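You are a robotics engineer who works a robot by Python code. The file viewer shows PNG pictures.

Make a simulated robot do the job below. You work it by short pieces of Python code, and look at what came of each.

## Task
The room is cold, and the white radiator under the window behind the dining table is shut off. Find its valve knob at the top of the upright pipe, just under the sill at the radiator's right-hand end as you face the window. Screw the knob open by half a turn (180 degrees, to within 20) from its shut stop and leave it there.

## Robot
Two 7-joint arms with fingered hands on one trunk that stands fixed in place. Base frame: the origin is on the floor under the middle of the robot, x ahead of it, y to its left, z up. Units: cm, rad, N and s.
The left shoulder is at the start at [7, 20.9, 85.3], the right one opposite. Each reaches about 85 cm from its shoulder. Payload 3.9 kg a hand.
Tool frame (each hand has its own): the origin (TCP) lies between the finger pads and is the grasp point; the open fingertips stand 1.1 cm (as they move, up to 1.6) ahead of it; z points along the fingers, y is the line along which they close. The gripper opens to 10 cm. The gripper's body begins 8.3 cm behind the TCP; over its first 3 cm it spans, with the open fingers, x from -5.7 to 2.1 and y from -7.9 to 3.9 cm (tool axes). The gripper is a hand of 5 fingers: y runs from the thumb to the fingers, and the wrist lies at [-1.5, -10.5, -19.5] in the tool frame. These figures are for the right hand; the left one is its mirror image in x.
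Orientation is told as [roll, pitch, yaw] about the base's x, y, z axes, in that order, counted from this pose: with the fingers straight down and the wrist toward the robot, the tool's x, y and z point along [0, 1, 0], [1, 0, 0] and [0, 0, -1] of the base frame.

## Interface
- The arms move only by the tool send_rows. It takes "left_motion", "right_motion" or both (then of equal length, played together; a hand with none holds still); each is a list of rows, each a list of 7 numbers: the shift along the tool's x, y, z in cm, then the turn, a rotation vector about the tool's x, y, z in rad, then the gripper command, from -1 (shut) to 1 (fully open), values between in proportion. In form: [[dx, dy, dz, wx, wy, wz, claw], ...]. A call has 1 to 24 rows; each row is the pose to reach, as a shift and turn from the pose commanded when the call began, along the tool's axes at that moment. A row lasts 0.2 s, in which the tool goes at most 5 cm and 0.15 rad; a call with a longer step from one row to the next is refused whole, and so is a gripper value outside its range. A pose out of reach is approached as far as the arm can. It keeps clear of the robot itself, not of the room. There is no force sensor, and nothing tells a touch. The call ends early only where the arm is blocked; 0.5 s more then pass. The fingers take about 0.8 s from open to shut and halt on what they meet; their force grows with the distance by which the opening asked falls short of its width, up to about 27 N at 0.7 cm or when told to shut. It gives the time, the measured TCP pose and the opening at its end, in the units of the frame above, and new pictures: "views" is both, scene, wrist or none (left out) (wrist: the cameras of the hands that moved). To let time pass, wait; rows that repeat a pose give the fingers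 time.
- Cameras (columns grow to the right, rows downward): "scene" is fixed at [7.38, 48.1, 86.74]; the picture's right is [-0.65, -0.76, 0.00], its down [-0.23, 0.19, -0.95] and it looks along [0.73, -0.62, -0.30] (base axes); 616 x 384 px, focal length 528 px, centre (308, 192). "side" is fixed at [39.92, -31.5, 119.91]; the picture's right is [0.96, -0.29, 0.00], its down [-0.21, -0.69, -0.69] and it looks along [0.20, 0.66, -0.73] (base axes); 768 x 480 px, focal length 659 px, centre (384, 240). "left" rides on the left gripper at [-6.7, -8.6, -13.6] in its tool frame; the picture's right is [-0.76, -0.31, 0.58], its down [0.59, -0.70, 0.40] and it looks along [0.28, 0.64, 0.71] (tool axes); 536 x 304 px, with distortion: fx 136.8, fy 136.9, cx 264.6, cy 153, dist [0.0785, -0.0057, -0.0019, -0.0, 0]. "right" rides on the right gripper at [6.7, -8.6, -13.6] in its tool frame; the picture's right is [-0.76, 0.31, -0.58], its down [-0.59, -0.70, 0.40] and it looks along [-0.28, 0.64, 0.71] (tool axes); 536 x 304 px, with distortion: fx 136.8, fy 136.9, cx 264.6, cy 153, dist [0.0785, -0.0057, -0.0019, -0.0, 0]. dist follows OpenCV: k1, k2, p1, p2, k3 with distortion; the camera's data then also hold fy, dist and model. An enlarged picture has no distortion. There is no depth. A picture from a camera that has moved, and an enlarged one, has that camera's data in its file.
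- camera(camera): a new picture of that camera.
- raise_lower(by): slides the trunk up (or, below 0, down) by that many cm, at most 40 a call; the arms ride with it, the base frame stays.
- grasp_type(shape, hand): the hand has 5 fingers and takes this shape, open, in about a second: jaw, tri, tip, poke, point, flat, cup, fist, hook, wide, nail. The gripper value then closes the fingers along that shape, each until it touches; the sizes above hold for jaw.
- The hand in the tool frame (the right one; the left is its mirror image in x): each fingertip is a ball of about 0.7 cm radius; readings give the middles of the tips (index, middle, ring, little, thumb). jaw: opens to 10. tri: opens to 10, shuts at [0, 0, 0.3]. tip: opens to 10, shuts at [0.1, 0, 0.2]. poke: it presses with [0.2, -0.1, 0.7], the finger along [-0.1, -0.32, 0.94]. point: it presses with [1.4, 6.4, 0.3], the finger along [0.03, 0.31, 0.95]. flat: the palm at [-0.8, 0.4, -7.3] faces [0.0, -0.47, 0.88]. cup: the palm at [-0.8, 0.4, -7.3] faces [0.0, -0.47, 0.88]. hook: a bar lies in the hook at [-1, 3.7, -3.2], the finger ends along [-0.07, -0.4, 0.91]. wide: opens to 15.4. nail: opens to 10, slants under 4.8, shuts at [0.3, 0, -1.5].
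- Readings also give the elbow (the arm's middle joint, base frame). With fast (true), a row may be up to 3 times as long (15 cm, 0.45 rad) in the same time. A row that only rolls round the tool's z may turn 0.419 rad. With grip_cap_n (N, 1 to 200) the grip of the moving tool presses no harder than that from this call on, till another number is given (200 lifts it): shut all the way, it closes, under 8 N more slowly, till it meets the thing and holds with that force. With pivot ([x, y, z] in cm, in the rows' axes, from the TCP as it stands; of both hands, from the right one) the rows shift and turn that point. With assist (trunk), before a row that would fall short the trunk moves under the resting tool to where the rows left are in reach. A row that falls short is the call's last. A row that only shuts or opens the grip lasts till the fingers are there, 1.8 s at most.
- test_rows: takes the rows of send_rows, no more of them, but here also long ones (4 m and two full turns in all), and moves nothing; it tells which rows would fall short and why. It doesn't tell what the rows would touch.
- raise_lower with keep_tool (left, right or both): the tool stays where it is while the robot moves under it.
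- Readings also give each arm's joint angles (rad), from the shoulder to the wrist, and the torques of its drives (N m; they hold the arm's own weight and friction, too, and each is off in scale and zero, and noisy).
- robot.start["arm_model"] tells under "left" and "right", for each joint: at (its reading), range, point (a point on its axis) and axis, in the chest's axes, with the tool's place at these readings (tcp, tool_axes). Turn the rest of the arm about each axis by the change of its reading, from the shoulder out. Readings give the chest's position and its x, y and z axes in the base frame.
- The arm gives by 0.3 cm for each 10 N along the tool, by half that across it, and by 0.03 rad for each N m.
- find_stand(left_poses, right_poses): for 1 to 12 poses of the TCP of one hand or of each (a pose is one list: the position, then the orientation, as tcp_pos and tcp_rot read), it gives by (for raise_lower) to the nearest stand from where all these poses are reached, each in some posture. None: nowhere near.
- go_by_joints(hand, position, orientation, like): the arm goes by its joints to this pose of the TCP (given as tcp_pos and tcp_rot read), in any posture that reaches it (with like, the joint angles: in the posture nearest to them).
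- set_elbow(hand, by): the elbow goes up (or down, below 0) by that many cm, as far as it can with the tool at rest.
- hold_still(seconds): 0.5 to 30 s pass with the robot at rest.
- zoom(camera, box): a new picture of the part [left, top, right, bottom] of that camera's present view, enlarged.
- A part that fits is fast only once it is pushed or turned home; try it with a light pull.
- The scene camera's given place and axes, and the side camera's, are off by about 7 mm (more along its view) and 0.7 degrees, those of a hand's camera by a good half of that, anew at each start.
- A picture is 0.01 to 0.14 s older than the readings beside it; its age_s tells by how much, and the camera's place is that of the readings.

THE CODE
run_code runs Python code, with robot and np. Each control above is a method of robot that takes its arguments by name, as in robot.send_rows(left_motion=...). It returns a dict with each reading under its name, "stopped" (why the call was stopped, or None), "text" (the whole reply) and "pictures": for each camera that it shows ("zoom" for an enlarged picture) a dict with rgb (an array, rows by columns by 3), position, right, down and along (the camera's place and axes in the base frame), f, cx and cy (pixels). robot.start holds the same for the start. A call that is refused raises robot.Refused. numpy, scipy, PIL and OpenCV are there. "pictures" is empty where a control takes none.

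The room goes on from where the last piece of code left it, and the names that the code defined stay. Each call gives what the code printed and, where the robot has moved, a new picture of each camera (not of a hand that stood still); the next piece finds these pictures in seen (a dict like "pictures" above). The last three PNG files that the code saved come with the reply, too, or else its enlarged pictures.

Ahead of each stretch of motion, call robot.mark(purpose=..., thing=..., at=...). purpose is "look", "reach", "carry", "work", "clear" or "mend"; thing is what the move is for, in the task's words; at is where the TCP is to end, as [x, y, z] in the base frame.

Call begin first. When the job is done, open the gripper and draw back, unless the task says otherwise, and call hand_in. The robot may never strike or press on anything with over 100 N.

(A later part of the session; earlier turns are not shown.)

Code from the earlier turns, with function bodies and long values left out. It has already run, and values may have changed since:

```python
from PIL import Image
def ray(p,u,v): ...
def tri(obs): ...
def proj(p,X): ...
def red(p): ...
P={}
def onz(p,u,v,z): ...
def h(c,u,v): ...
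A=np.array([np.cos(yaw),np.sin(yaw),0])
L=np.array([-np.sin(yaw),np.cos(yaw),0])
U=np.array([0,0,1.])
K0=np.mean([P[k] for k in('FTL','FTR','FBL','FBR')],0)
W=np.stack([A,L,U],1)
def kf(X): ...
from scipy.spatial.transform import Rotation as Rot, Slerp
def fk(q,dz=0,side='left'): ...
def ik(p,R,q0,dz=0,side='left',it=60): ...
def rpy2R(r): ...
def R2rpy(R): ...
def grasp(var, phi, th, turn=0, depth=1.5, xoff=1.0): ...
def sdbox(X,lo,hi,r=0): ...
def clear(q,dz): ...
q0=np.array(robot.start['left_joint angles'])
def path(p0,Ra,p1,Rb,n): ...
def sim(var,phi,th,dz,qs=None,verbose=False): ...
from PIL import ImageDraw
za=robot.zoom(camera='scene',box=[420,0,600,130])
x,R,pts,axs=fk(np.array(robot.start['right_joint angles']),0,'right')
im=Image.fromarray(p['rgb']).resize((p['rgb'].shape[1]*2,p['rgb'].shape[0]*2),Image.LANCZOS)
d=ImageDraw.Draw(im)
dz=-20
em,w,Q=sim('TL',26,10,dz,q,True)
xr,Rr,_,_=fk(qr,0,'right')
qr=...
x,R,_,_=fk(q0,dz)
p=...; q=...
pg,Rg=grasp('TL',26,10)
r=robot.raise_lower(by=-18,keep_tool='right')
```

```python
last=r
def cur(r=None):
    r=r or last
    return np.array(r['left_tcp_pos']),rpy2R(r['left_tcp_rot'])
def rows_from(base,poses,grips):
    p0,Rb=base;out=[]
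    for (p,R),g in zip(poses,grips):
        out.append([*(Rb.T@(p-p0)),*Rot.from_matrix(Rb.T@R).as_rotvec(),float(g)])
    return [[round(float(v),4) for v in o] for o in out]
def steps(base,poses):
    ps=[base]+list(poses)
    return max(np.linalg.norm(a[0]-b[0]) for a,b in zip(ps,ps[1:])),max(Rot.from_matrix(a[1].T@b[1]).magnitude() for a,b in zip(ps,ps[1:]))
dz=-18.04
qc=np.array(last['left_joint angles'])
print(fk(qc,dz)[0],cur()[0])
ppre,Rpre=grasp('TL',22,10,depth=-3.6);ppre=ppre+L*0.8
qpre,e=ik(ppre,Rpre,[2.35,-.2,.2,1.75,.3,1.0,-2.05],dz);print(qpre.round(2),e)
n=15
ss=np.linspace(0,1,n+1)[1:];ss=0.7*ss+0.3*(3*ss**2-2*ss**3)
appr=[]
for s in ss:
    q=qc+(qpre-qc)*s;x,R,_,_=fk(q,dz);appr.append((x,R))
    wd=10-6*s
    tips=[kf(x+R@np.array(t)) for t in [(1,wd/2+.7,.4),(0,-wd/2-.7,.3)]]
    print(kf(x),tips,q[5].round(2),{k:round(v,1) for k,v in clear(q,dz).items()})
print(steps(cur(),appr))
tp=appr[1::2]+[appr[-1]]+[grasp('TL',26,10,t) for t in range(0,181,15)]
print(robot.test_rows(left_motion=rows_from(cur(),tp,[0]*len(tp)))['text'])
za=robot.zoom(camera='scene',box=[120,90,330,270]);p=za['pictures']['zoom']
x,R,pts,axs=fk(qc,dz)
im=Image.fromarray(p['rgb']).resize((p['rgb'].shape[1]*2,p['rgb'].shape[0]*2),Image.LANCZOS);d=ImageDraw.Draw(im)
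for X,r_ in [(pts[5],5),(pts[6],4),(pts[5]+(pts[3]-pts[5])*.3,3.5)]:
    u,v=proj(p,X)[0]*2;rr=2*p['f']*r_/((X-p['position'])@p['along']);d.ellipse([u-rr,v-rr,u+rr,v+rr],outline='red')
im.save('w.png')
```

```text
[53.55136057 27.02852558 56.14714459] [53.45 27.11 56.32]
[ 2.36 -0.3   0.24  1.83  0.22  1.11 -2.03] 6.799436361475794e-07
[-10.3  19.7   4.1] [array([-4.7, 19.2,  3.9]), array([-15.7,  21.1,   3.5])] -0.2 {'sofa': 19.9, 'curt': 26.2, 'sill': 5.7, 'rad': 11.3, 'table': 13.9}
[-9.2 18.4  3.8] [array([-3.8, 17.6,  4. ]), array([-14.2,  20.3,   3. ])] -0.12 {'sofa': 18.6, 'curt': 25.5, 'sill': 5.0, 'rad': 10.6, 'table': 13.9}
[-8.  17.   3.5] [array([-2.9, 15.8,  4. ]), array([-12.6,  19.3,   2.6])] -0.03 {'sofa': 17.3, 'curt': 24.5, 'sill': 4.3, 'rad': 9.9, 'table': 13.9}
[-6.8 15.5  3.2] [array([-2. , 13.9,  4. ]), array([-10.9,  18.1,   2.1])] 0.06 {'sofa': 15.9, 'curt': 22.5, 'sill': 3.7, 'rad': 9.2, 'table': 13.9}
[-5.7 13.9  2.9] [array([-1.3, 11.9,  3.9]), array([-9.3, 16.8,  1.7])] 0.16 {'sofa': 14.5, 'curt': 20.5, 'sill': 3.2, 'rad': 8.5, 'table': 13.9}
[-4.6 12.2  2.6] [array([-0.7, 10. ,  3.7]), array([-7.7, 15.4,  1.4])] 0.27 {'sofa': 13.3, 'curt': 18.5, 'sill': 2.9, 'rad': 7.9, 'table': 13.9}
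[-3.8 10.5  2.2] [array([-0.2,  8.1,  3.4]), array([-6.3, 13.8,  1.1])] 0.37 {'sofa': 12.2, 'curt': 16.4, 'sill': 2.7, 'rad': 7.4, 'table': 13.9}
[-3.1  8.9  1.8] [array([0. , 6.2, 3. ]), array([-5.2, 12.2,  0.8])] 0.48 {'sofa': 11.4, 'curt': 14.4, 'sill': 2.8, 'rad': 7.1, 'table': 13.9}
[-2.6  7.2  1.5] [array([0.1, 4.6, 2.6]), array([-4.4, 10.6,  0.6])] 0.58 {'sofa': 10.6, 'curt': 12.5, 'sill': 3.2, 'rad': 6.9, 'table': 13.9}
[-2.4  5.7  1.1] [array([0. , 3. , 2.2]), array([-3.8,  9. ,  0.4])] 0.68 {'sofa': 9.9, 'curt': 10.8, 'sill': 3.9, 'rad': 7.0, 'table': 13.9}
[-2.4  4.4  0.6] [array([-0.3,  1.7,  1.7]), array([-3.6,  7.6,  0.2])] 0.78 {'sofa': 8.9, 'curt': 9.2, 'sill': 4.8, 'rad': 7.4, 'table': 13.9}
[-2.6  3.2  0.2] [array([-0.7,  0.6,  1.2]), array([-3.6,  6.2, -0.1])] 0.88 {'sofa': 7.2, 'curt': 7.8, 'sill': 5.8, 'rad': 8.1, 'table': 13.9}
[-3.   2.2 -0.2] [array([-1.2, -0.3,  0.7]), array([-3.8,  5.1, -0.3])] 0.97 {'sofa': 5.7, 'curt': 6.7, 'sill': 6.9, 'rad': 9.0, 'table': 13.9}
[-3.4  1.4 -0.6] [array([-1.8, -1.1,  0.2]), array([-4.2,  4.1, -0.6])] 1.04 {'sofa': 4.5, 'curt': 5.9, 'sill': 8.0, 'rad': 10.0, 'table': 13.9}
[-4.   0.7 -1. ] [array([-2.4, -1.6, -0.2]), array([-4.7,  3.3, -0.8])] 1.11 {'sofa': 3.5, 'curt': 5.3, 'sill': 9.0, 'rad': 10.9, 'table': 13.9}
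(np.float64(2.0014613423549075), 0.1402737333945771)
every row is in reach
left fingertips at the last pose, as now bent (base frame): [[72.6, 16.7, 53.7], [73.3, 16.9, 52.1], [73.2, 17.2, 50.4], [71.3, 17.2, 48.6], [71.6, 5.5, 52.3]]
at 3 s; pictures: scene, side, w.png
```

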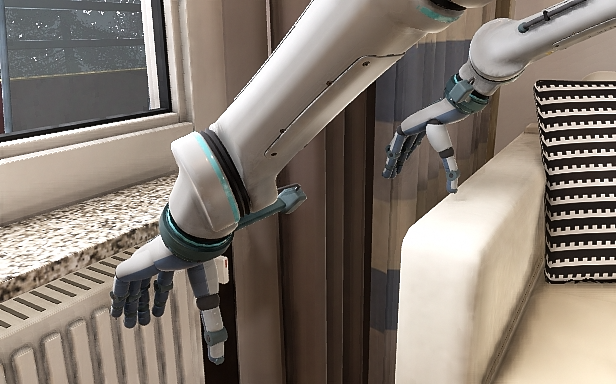

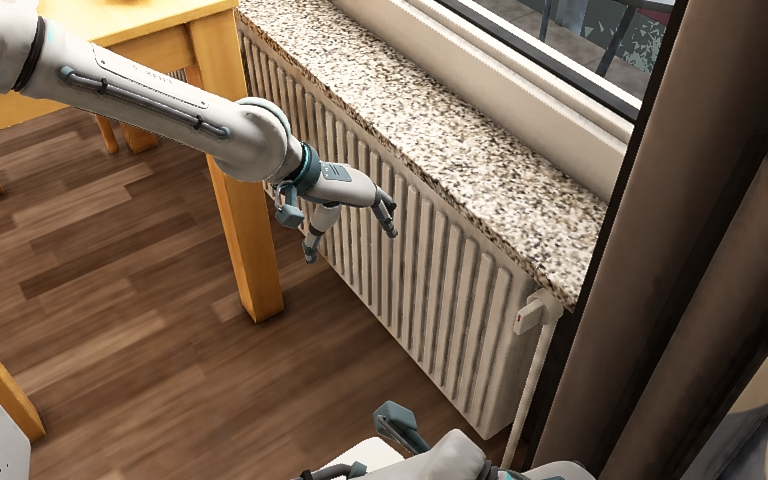

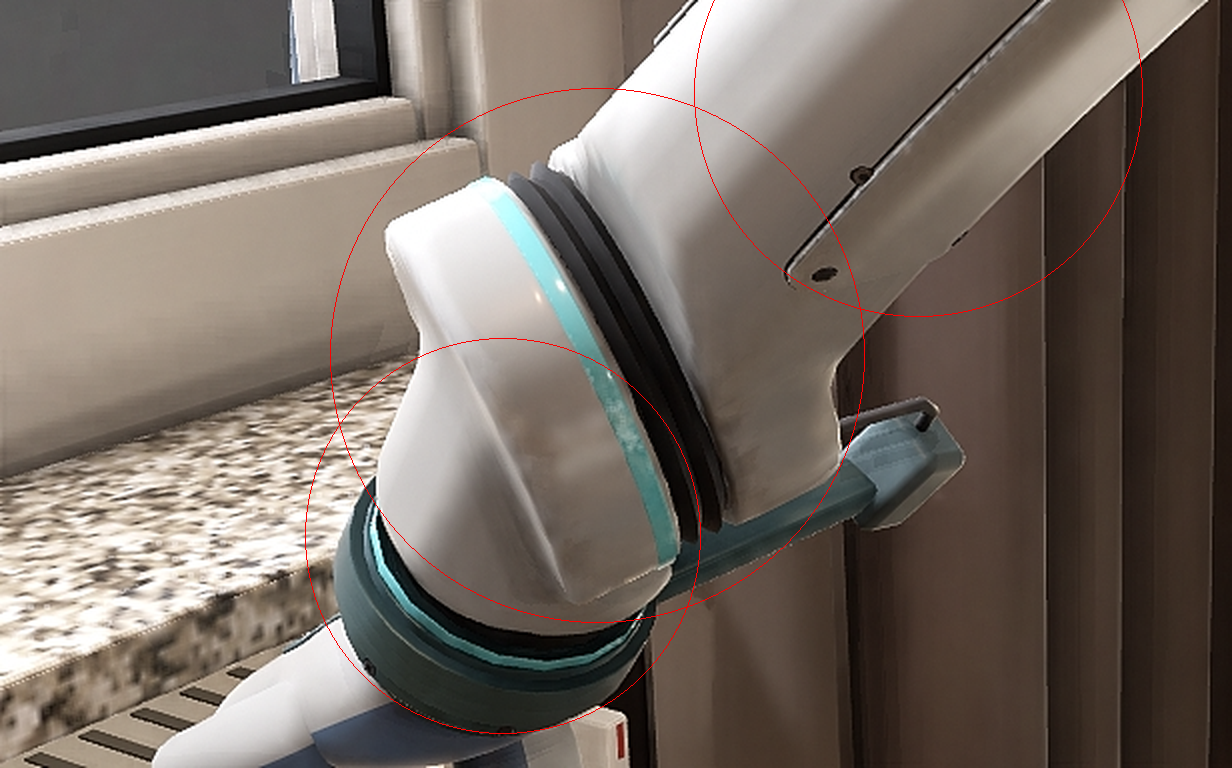

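```python
qm=(qc+qpre)/2;xm,Rm,_,_=fk(qm,dz)
qm2,e=ik(xm-A*3.2,Rm,qm,dz);print(qm.round(2),qm2.round(2),e)
appr=[];gr=[];ok=True
off=cur()[0]-fk(qc,dz)[0]
for s in ss:
    q=qc+(qpre-qc)*s+4*s*(1-s)*(qm2-qm);x,R,_,_=fk(q,dz);x=x+off*(1-s);appr.append((x,R))
    wd=10-6*min(1,s*1.25);gr.append(wd/5-1)
    tips=[kf(x+R@np.array(t)) for t in [(1,wd/2+.7,.4),(0,-wd/2-.7,.3)]];c=clear(q,dz)
    ok&=min(c.values())>2.5 and tips[0][0]<-2
    print(kf(x),tips,q.round(2),round(min(c.values()),1))
print(steps(cur(),appr),ok)
tp=appr+[grasp('TL',26,10,t) for t in range(0,181,30)]
t_=robot.test_rows(left_motion=rows_from(cur(),tp,[0]*len(tp)))['text'];print(t_)
if ok and t_.startswith('every row') and steps(cur(),appr)[1]<.149:
    last=robot.send_rows(left_motion=rows_from(cur(),appr,gr));print(last['text']);cmd=appr[-1]
```

```text
[ 2.65 -0.11  0.04  1.95  0.1   0.42 -0.96] [ 2.73 -0.14  0.07  2.07  0.11  0.47 -0.95] 3.13954731352869e-05
[-11.   19.5   4.2] [array([-5.4, 19. ,  4.1]), array([-16.3,  20.9,   3.6])] [ 2.94  0.05 -0.12  2.08 -0.01 -0.19  0.01] 6.3
[-10.5  18.1   3.9] [array([-5.2, 17.2,  4.1]), array([-15.4,  19.9,   3.1])] [ 2.92  0.02 -0.09  2.09  0.   -0.1  -0.11] 6.2
[-9.9 16.6  3.6] [array([-4.9, 15.3,  4.1]), array([-14.3,  18.8,   2.6])] [ 2.89 -0.01 -0.06  2.09  0.02 -0.   -0.25] 6.1
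[-9.2 15.1  3.3] [array([-4.6, 13.5,  4. ]), array([-13.2,  17.6,   2.2])] [ 2.87 -0.04 -0.03  2.1   0.04  0.1  -0.39] 6.0
[-8.5 13.5  2.9] [array([-4.3, 11.7,  3.8]), array([-11.9,  16.3,   1.8])] [ 2.83 -0.07 -0.    2.09  0.06  0.21 -0.55] 6.0
[-7.7 12.   2.6] [array([-4. ,  9.9,  3.6]), array([-10.6,  14.9,   1.5])] [ 2.8  -0.1   0.03  2.09  0.08  0.31 -0.71] 5.9
[-7.  10.5  2.3] [array([-3.7,  8.3,  3.4]), array([-9.4, 13.5,  1.2])] [ 2.75 -0.13  0.06  2.07  0.1   0.42 -0.87] 5.9
[-6.3  9.   2. ] [array([-3.4,  6.7,  3.1]), array([-8.2, 12. ,  1. ])] [ 2.71 -0.16  0.09  2.06  0.12  0.53 -1.04] 6.0
[-5.6  7.5  1.6] [array([-3.1,  5.2,  2.7]), array([-7.1, 10.5,  0.8])] [ 2.66 -0.19  0.12  2.03  0.14  0.63 -1.2 ] 6.1
[-5.1  6.1  1.2] [array([-2.9,  3.9,  2.3]), array([-6.3,  8.9,  0.7])] [ 2.61 -0.21  0.14  2.    0.15  0.73 -1.36] 6.4
[-4.6  4.8  0.8] [array([-2.7,  2.6,  1.8]), array([-5.6,  7.4,  0.4])] [ 2.56 -0.23  0.17  1.97  0.17  0.82 -1.52] 6.7
[-4.3  3.5  0.4] [array([-2.6,  1.4,  1.3]), array([-5.1,  6.1,  0.2])] [ 2.5  -0.25  0.19  1.94  0.19  0.91 -1.66] 7.2
[-4.1  2.5 -0. ] [array([-2.5,  0.2,  0.8]), array([-4.9,  5.1, -0.1])] [ 2.45 -0.27  0.21  1.9   0.2   0.99 -1.8 ] 5.8
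[-4.   1.5 -0.5] [array([-2.4, -0.8,  0.3]), array([-4.7,  4.1, -0.5])] [ 2.4  -0.29  0.22  1.86  0.21  1.05 -1.92] 4.6
[-4.   0.7 -1. ] [array([-2.4, -1.6, -0.2]), array([-4.7,  3.3, -0.8])] [ 2.36 -0.3   0.24  1.83  0.22  1.11 -2.03] 3.5
(np.float64(1.7304609267964064), 0.14081266940293735) True
every row is in reach
left fingertips at the last pose, as now bent (base frame): [[72.6, 16.7, 53.7], [73.3, 16.9, 52.1], [73.2, 17.2, 50.4], [71.3, 17.2, 48.6], [71.6, 5.5, 52.3]]
t: 7.9
left_tcp_pos: [67.15, 10.15, 50.58]
left_tcp_rot: [1.413, 0.063, -0.872]
left_gripper_width: 4.05
left_shape: jaw
left_fingertips: [[-0.64, 2.76, 0.37], [1.01, 2.7, 0.42], [2.7, 2.76, 0.06], [4.24, 2.89, -1.2], [0.06, -2.8, 0.3]]
left_joint angles: [2.325, -0.25, 0.271, 1.813, 0.197, 1.159, -2.105]
left_joint torques: [15.24, 1.0, -1.25, -4.93, 0.0, 1.23, 0.16]
left_elbow: [29.04, 12.93, 84.16]
right_tcp_pos: [57.54, -16.57, 64.04]
right_tcp_rot: [0.0, -0.001, 0.14]
right_gripper_width: 9.98
right_shape: jaw
right_fingertips: [[0.64, 5.44, 0.02], [-1.1, 5.7, 0.37], [-2.8, 5.7, 0.04], [-4.28, 5.3, -2.11], [0.05, -5.78, 0.39]]
right_joint angles: [2.934, 0.12, 0.117, 1.81, -0.028, -0.576, 0.178]
right_joint torques: [10.54, -0.45, 2.85, -8.72, 0.1, 0.67, 0.19]
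right_elbow: [16.07, -24.18, 94.78]
left joints allow a turn about the tool's z of: [0.349, -1.047]
trunk travel left (down, up): [-31.5, 52.5]
chest position: [-0.08, -0.0, 67.32]
chest axes: [[1.0, 0.0, 0.0], [0.0, 1.0, 0.0], [0.0, 0.0, 1.0]]
at 8 s; pictures: scene, left, side
```

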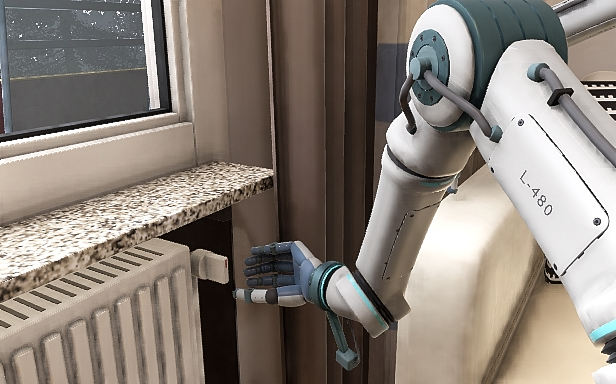

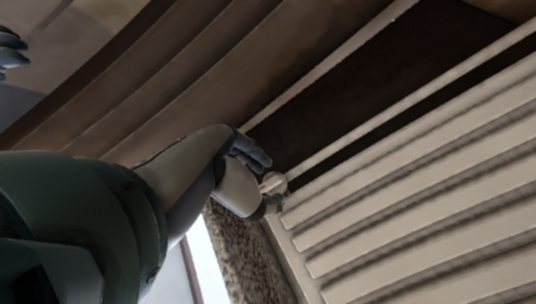

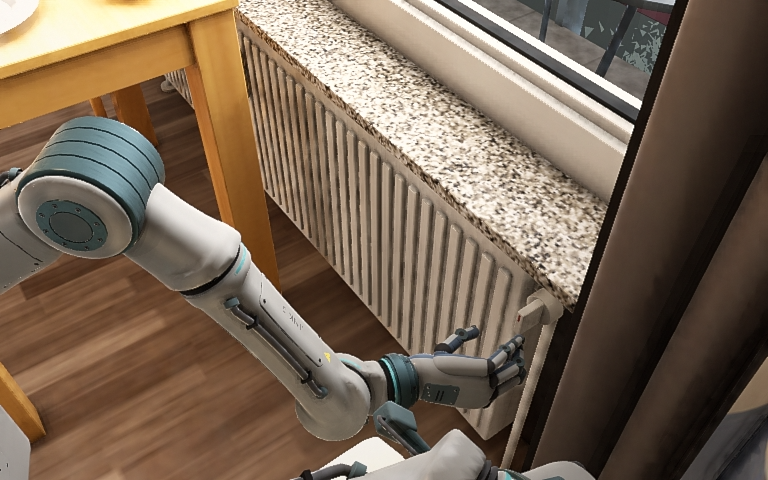

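```python
print(cmd[0],cur()[0],Rot.from_matrix(cmd[1].T@cur()[1]).as_rotvec())
def tipsW(r=None):
    r=r or last;p,R=cur(r);return np.array([p+R@np.array(t) for t in r['left_fingertips']])
def view(cam,box,name,draw=True,K=None):
    p=robot.zoom(camera=cam,box=box)['pictures']['zoom']
    im=Image.fromarray(p['rgb']).resize((p['rgb'].shape[1]*2,p['rgb'].shape[0]*2),Image.LANCZOS);d=ImageDraw.Draw(im)
    if draw:
        for X in tipsW():
            u,v=proj(p,X)[0]*2+.5;rr=2*p['f']*.7/((X-p['position'])@p['along']);d.ellipse([u-rr,v-rr,u+rr,v+rr],outline='lime')
        for X in (K if K is not None else [P[k] for k in P if k!='radcorner']):
            u,v=proj(p,X)[0]*2+.5;d.ellipse([u-3,v-3,u+3,v+3],fill='cyan')
    im.save(name);return p
V1=view('scene',[180,225,320,315],'v1.png');V2=view('side',[435,280,575,390],'v2.png');V3=view('left',[235,145,315,220],'v3.png')
V4=view('right',[120,20,220,130],'v4.png')
```

```text
[66.93048861 10.40667474 50.94862802] [67.15 10.15 50.58] [-0.00134677  0.00432348 -0.00190534]
at 8 s; pictures: v2.png, v3.png, v4.png
```

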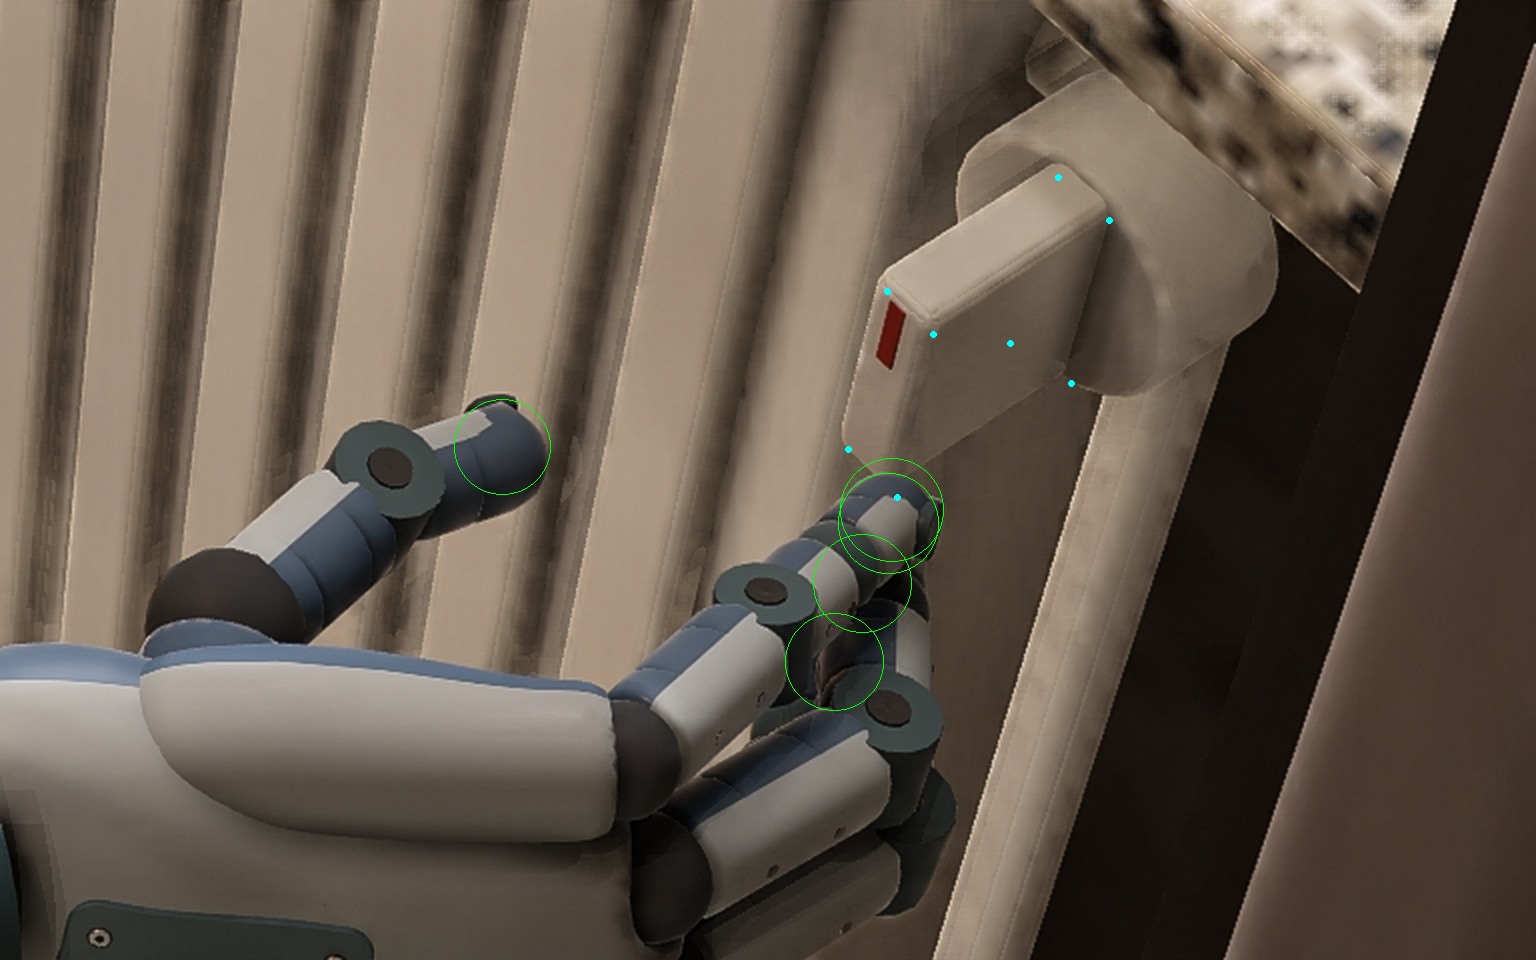

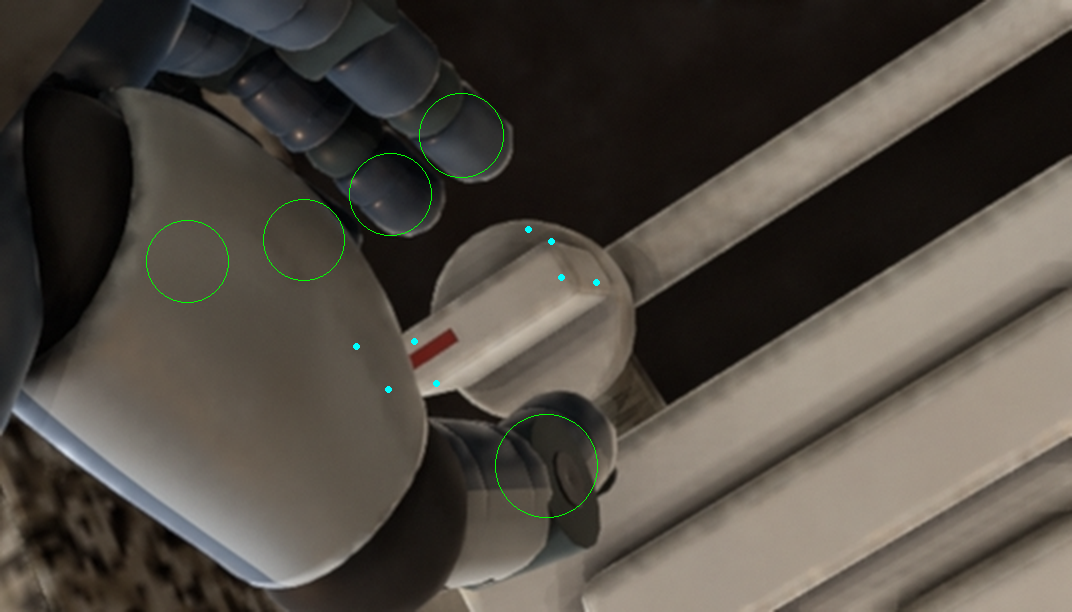

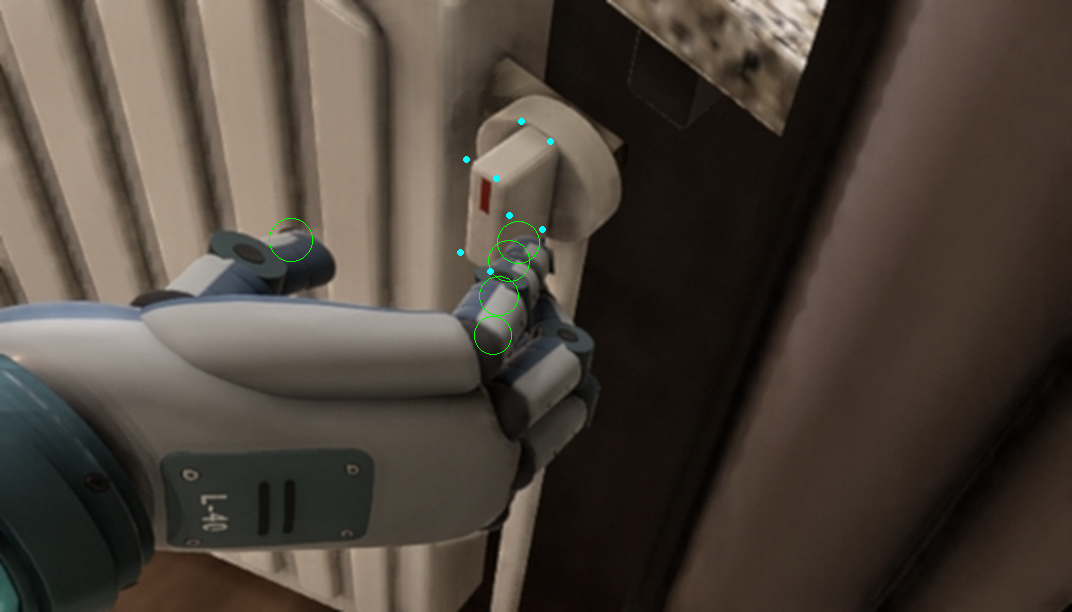

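View /workdir/runs/start0/v1.png

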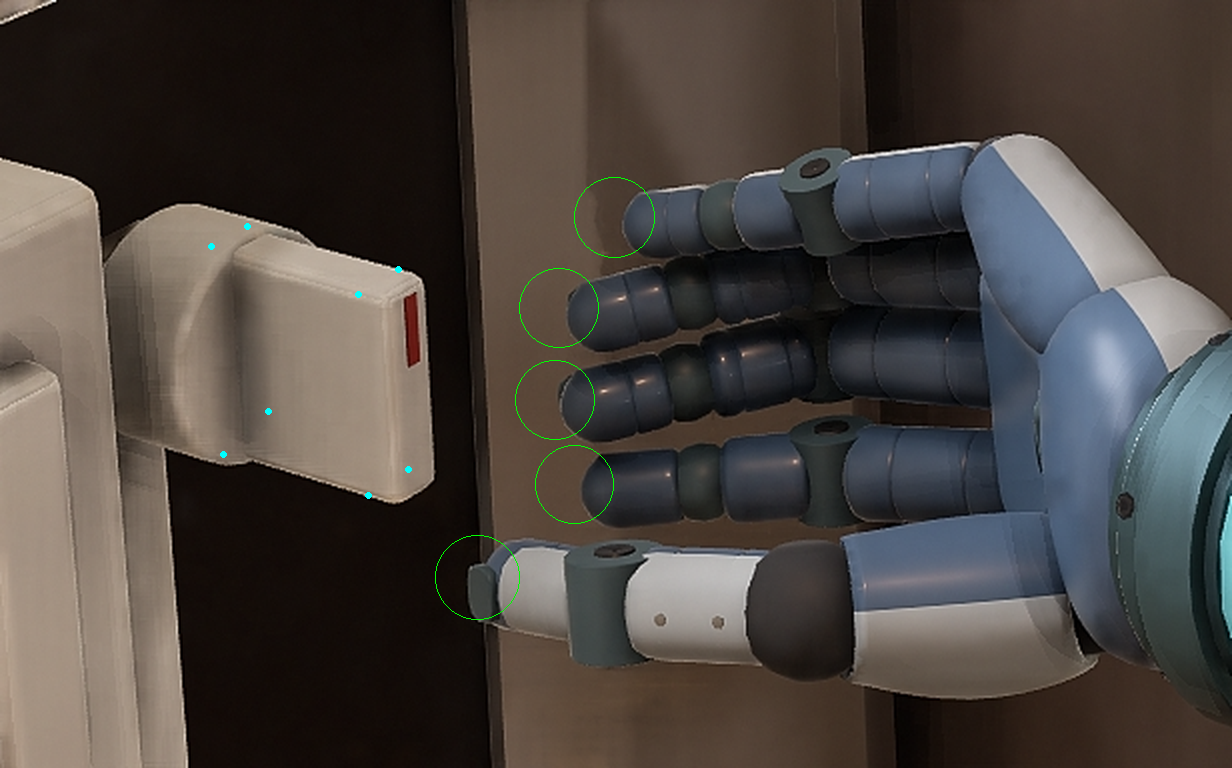

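```python
Vs=[V1,V2,V3,V4];offs=[(47,4.5),(-3,10),(10,4),(13,15)]
G={'red':[(412,330),(891,335),None,(485,196)],
'redbot':[(414,366),(885,363),(454,335),(485,212)],
'FTL':[(386,300),(884,280),None,(472,165)],
'FTR':[(422,275),(932,320),None,(503,184)],
'FBL':[(396,500),(843,440),(578,293),(467,257)],
'FBR':[(433,478),None,(545,250),None],
'BTL':[(235,252),(1058,163),None,(527,125)],
'BTR':[(270,234),(1108,205),None,(557,146)]}
P2={}
for k,v in G.items():
    P2[k],e=tri([(Vs[i],(q[0]-offs[i][0]-.5)/2,(q[1]-offs[i][1]-.5)/2) for i,q in enumerate(v) if q]);print(k,((P2[k]-K0)@W).round(2),e)
print('tips',((tipsW()-K0)@W).round(2))
qc=np.array(last['left_joint angles']);print('fk',fk(qc,last['chest position'][2]-85.31)[0],'read',cur()[0],'cmd',cmd[0])
```

```text
red [0.08 0.32 1.22] [0.01, 0.03, 0.02]
redbot [0.13 0.27 0.5 ] [0.02, 0.07, 0.13, 0.07]
FTL [0.21 0.81 1.94] [0.01, 0.05, 0.05]
FTR [ 0.21 -0.17  2.03] [0.01, 0.05, 0.05]
FBL [ 0.22  0.79 -1.91] [0.02, 0.01, 0.07, 0.07]
FBR [ 0.2  -0.23 -1.87] [0.05, 0.05]
BTL [3.67 0.84 2.07] [0.02, 0.06, 0.06]
BTR [ 3.74 -0.15  2.03] [0.02, 0.04, 0.04]
tips [[-2.58 -2.01 -2.18]
 [-2.28 -1.94 -0.56]
 [-2.3  -2.13  1.16]
 [-3.15 -2.72  2.86]
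 [-4.57  3.12 -1.13]]
fk [67.0799088  10.12919687 50.62216798] read [67.15 10.15 50.58] cmd [66.93048861 10.40667474 50.94862802]
at 8 s; pictures: none, as the robot has not moved
```

```python
K00=K0.copy();K0=K00+0.1*A+0.3*L+0.04*U
base=(np.array([67.13,10.145,50.59]),Rot.from_matrix([cur()[1],cmd[1]]).mean().as_matrix())
pg,Rg=grasp('TL',26,10,depth=1.55)
for nm,t in [('index',(-.62,1.45,.3)),('middle',(1.03,1.45,.42)),('ring',(2.7,1.45,.05)),('little',(4.25,.9,-1.2)),('thumb',(0,-1.45,.3))]: print(nm,((pg+Rg@np.array(t)-K0)@W).round(2))
sl=Slerp([0,1],Rot.from_matrix([base[1],Rg]))
d=(pg-base[0])@W;print(d)
poses=[]
for sa,so in [(.2,.4),(.45,.8),(.7,1),(.9,1),(1,1),(1,1)]:
    poses.append((base[0]+W@(d*np.array([sa,so,so])),sl(min(1,sa*1.2)).as_matrix()))
gr=[-.2,-.22,-.26,-.32,-.4,-1]
print(steps(base,poses))
robot.mark(purpose='reach',thing='valve knob',at=[round(float(v),1) for v in pg])
last=robot.send_rows(left_motion=rows_from(base,poses,gr));cmd=poses[-1];print(last['text']);print(cmd[0],cur()[0])
print(((tipsW()-K0)@W).round(2))
V1=view('scene',[180,225,300,315],'v1.png',False);V2=view('side',[470,270,590,370],'v2.png',False);V3=view('left',[225,145,305,220],'v3.png',False)
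```

```text
index [ 1.98 -1.26 -1.72]
middle [ 2.38 -1.21 -0.12]
ring [ 2.34 -1.37  1.59]
little [ 1.26 -1.42  3.35]
thumb [ 0.84  1.35 -0.89]
[ 5.14888438 -0.20149053  0.39763887]
(np.float64(1.2995124330527361), 0.021157986346904533)
t: 10.8
left_tcp_pos: [71.85, 11.77, 51.18]
left_tcp_rot: [1.413, 0.078, -0.809]
left_gripper_width: 1.79
left_shape: jaw
left_fingertips: [[-0.68, 1.43, 0.26], [1.08, 1.56, 0.38], [2.72, 1.39, 0.05], [4.21, 1.57, -1.19], [-0.09, -0.98, 0.0]]
left_joint angles: [2.213, -0.141, 0.298, 1.604, 0.262, 1.075, -2.279]
left_joint torques: [17.26, 0.39, 1.39, -5.94, -0.23, 0.97, 0.24]
left_elbow: [31.47, 15.99, 82.11]
right_tcp_pos: [57.56, -16.56, 64.04]
right_tcp_rot: [0.0, -0.001, 0.14]
right_gripper_width: 9.98
right_shape: jaw
right_fingertips: [[0.64, 5.44, 0.02], [-1.1, 5.7, 0.37], [-2.8, 5.7, 0.04], [-4.28, 5.3, -2.11], [0.05, -5.78, 0.39]]
right_joint angles: [2.934, 0.12, 0.117, 1.808, -0.028, -0.578, 0.178]
right_joint torques: [10.91, -0.72, 2.61, -8.91, 0.13, 0.68, 0.2]
right_elbow: [16.07, -24.18, 94.78]
left joints allow a turn about the tool's z of: [0.524, -2.094]
trunk travel left (down, up): [-31.5, 52.5]
chest position: [-0.08, 0.01, 67.26]
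chest axes: [[1.0, 0.0, 0.0], [0.0, 1.0, -0.0001], [0.0, 0.0001, 1.0]]
[72.07925316 11.57905087 50.98763887] [71.85 11.77 51.18]
[[ 1.76 -1.01 -1.58]
 [ 2.23 -1.08  0.12]
 [ 2.15 -1.07  1.8 ]
 [ 1.39 -1.78  3.45]
 [ 0.61  1.05 -0.77]]
at 11 s; pictures: scene, left, side, v1.png, v2.png, v3.png
```

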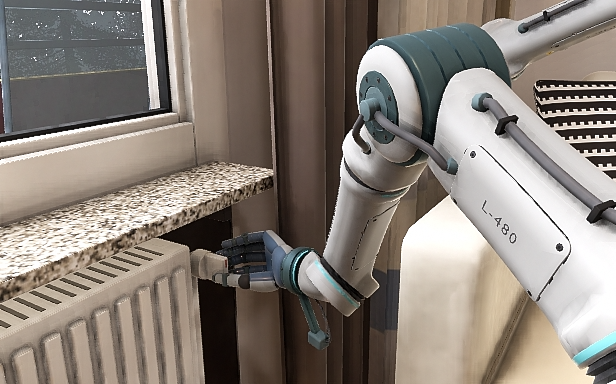

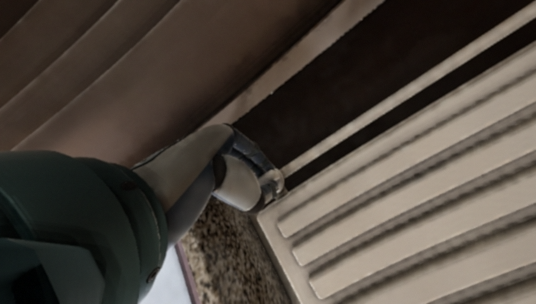

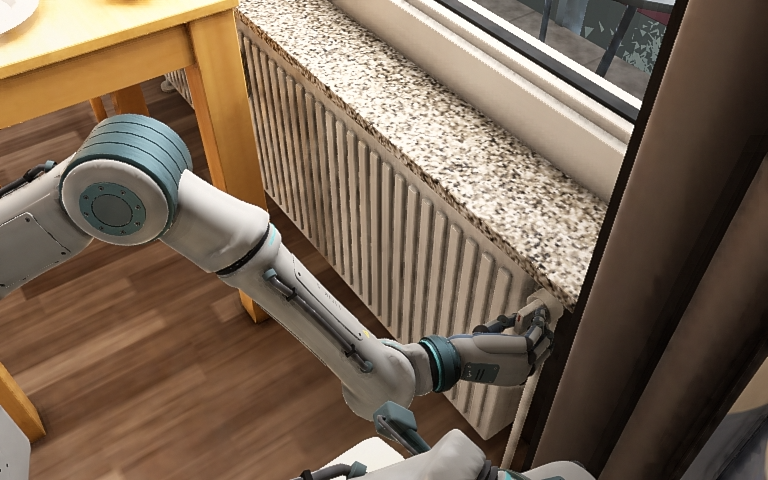

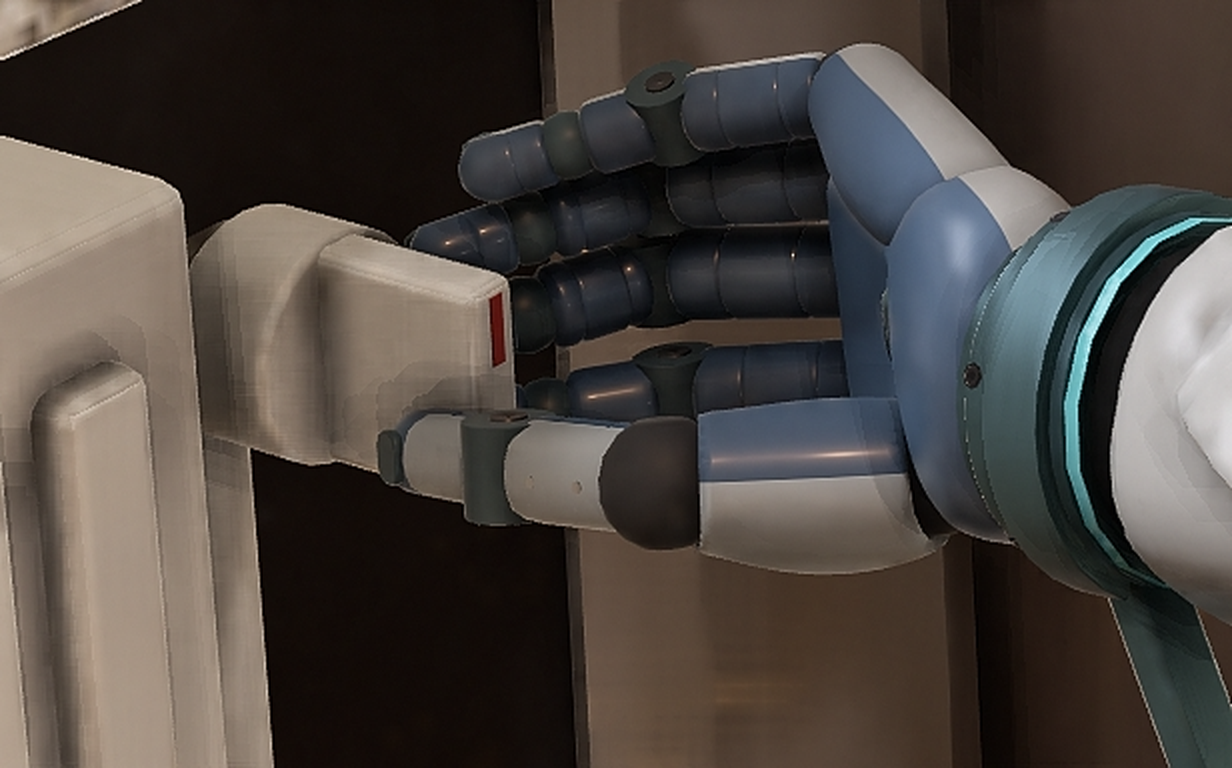

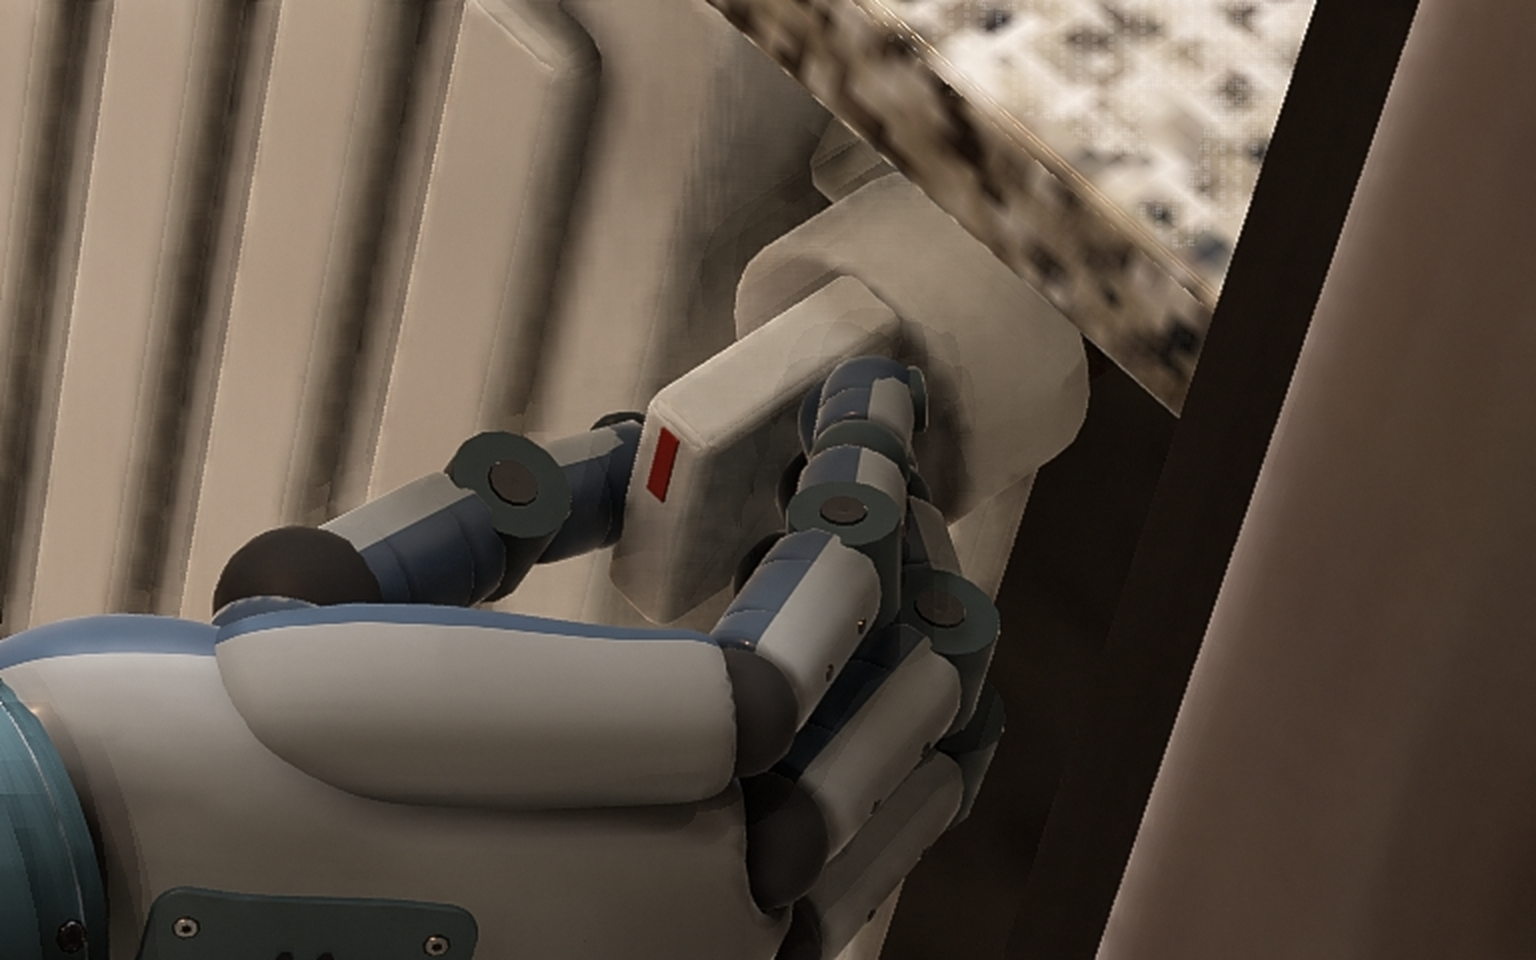

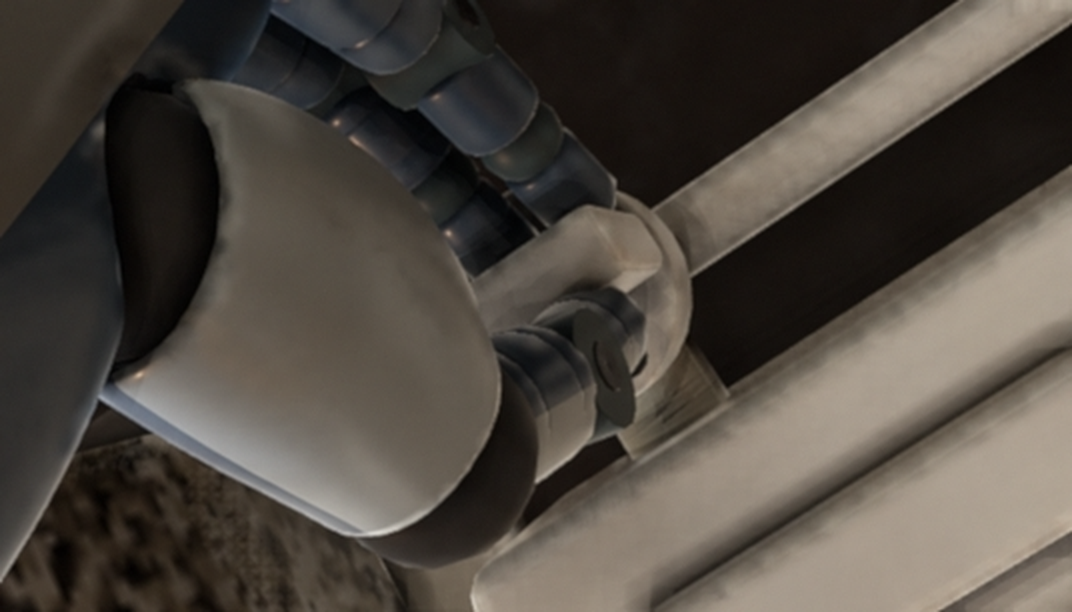

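```python
g0=(np.array([71.88,11.80,51.23]),cmd[1])
def turned(t,fwd=0.1):
    Rt=Rot.from_rotvec(-A*np.radians(t)).as_matrix()
    return K0+Rt@(g0[0]-K0)+A*fwd*min(1,t/30),Rt@g0[1]
q=np.array(last['left_joint angles'])
for t in range(0,186,5):
    q,e=ik(*turned(t),q,dz)
    if t%30==0 or t>170: print(t,q.round(2),round(e,3),{k:round(v,1) for k,v in clear(q,dz).items()})
tp=[turned(t) for t in range(10,191,10)]
t_=robot.test_rows(left_motion=rows_from(g0,tp,[-1]*len(tp)))['text'];print(t_)
if t_.startswith('every row'):
    robot.mark(purpose='work',thing='valve knob',at=[round(float(v),1) for v in turned(180)[0]])
    poses=[turned(t) for t in (3,8,15,22.5,30,37.5,45)]
    last=robot.send_rows(left_motion=rows_from(g0,poses,[-1]*len(poses)));cmd=poses[-1];print(last['text']);print(cmd[0],cur()[0],Rot.from_matrix(cur()[1]@cmd[1].T).as_rotvec()@W)
    V1=view('scene',[180,225,300,315],'v1.png',False);V2=view('side',[470,270,590,370],'v2.png',False);V3=view('left',[225,145,305,220],'v3.png',False)
```

```text
0 [ 2.22 -0.14  0.3   1.6   0.27  1.08 -2.28] 0.0 {'sofa': 3.0, 'curt': 3.7, 'sill': 5.3, 'rad': 6.8, 'table': 14.2}
30 [ 2.17  0.01  0.37  1.65 -0.04  1.26 -1.84] 0.0 {'sofa': 4.9, 'curt': 5.1, 'sill': 4.1, 'rad': 5.9, 'table': 14.2}
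60 [ 2.08  0.13  0.44  1.65 -0.28  1.48 -1.45] 0.0 {'sofa': 5.3, 'curt': 7.1, 'sill': 3.7, 'rad': 5.0, 'table': 14.2}
90 [ 1.98  0.2   0.51  1.62 -0.45  1.69 -1.09] 0.0 {'sofa': 4.7, 'curt': 7.4, 'sill': 4.1, 'rad': 4.5, 'table': 14.2}
120 [ 1.85  0.23  0.61  1.55 -0.57  1.87 -0.75] 0.0 {'sofa': 4.6, 'curt': 7.1, 'sill': 5.3, 'rad': 4.4, 'table': 14.2}
150 [ 1.73  0.25  0.74  1.46 -0.63  1.99 -0.4 ] 0.0 {'sofa': 3.3, 'curt': 7.6, 'sill': 7.0, 'rad': 4.4, 'table': 14.2}
175 [ 1.63  0.26  0.88  1.39 -0.64  2.04 -0.1 ] 0.0 {'sofa': 1.7, 'curt': 8.2, 'sill': 8.5, 'rad': 4.4, 'table': 14.2}
180 [ 1.61  0.27  0.91  1.38 -0.64  2.04 -0.03] 0.0 {'sofa': 1.4, 'curt': 8.0, 'sill': 8.8, 'rad': 4.4, 'table': 14.2}
185 [ 1.59  0.27  0.94  1.37 -0.65  2.04  0.03] 0.0 {'sofa': 1.1, 'curt': 7.7, 'sill': 9.1, 'rad': 4.4, 'table': 14.2}
left hand would fall short: row 19 (row 19: the arm would meet the robot's body; short by 0.1 cm and 2.304 rad; another posture of the arm reaches the last pose; with assist the robot looks for a place from which the rows are in reach)
left fingertips at the last pose, as now bent (base frame): [[72.3, 13.0, 53.2], [72.9, 12.9, 51.5], [72.8, 12.6, 49.9], [72.0, 12.7, 48.2], [71.9, 10.6, 52.8]]
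at 11 s; pictures: scene, side
```

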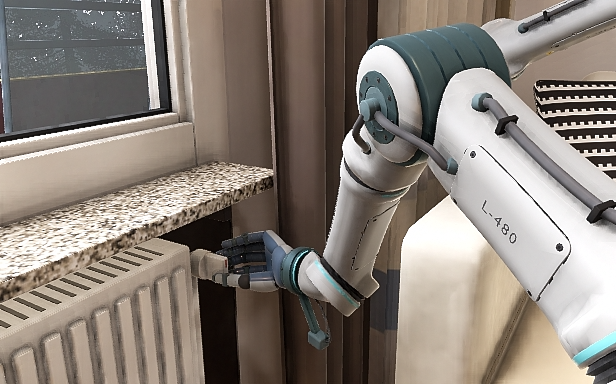

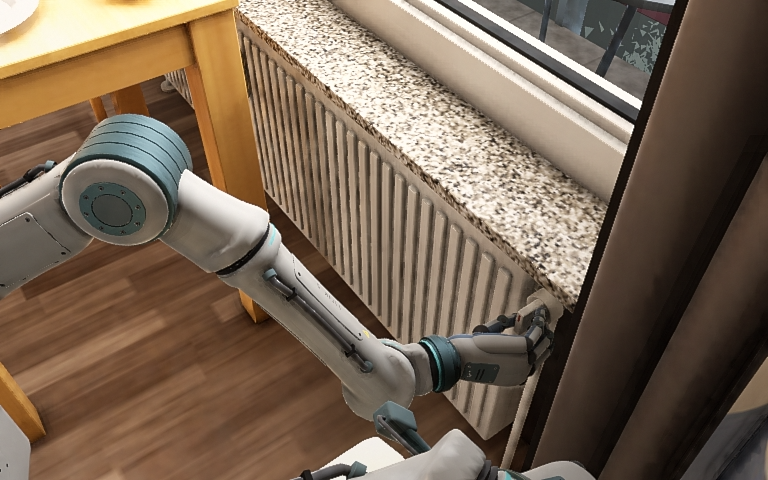

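```python
ts=list(range(10,191,10));rw=rows_from(g0,[turned(t) for t in ts],[-1]*len(ts))
for r_,t in zip(rw,ts): r_[3:6]=[float(v) for v in g0[1].T@(-A)*np.radians(t)]
t_=robot.test_rows(left_motion=rw)['text'];print(t_)
t_=robot.test_rows(left_motion=rw[:18])['text'];print(t_)
if t_.startswith('every row'):
    robot.mark(purpose='work',thing='valve knob',at=[round(float(v),1) for v in turned(180)[0]])
    poses=[turned(t) for t in (3,8,15,22.5,30,37.5,45)]
    last=robot.send_rows(left_motion=rows_from(g0,poses,[-1]*len(poses)));cmd=poses[-1];print(last['text']);print(cmd[0],cur()[0],Rot.from_matrix(cur()[1]@cmd[1].T).as_rotvec()@W)
    V1=view('scene',[180,225,300,315],'v1.png',False);V2=view('side',[470,270,590,370],'v2.png',False);V3=view('left',[225,145,305,220],'v3.png',False)
```

```text
every row is in reach
left fingertips at the last pose, as now bent (base frame): [[72.3, 13.0, 53.2], [72.9, 12.9, 51.5], [72.8, 12.6, 49.9], [72.0, 12.7, 48.2], [71.9, 10.6, 52.8]]
every row is in reach
left fingertips at the last pose, as now bent (base frame): [[72.4, 12.7, 53.4], [72.9, 12.9, 51.7], [72.7, 12.9, 50.1], [71.8, 13.3, 48.4], [72.0, 10.4, 52.6]]
t: 12.7
left_tcp_pos: [71.86, 10.96, 51.15]
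left_tcp_rot: [1.034, -0.603, -0.705]
left_gripper_width: 1.36
left_shape: jaw
left_fingertips: [[-0.55, 0.26, -0.12], [0.87, 1.63, 0.49], [2.78, 2.44, 0.01], [4.17, 1.35, -1.21], [0.82, -1.38, 0.2]]
left_joint angles: [2.135, 0.068, 0.396, 1.663, -0.166, 1.354, -1.635]
left_joint torques: [19.08, 0.69, 2.89, -9.13, -0.03, 2.27, 0.48]
left_elbow: [32.9, 21.74, 80.2]
right_tcp_pos: [57.55, -16.57, 64.08]
right_tcp_rot: [0.0, -0.001, 0.14]
right_gripper_width: 9.98
right_shape: jaw
right_fingertips: [[0.64, 5.44, 0.02], [-1.1, 5.7, 0.37], [-2.8, 5.7, 0.04], [-4.28, 5.3, -2.11], [0.05, -5.78, 0.39]]
right_joint angles: [2.936, 0.12, 0.117, 1.806, -0.026, -0.581, 0.178]
right_joint torques: [10.64, -1.09, 2.51, -8.41, 0.09, 0.7, 0.18]
right_elbow: [15.64, -24.17, 94.67]
left joints allow a turn about the tool's z of: [1.396, -6.109]
trunk travel left (down, up): [-31.5, 52.5]
chest position: [-0.18, -0.06, 67.29]
chest axes: [[1.0, 0.0001, 0.0004], [-0.0001, 1.0, 0.0001], [-0.0004, -0.0001, 1.0]]
[72.15072462 11.30297933 51.30758991] [71.86 10.96 51.15] [ 0.01788256  0.00498006 -0.01122861]
at 13 s; pictures: scene, left, side, v1.png, v2.png, v3.png
```

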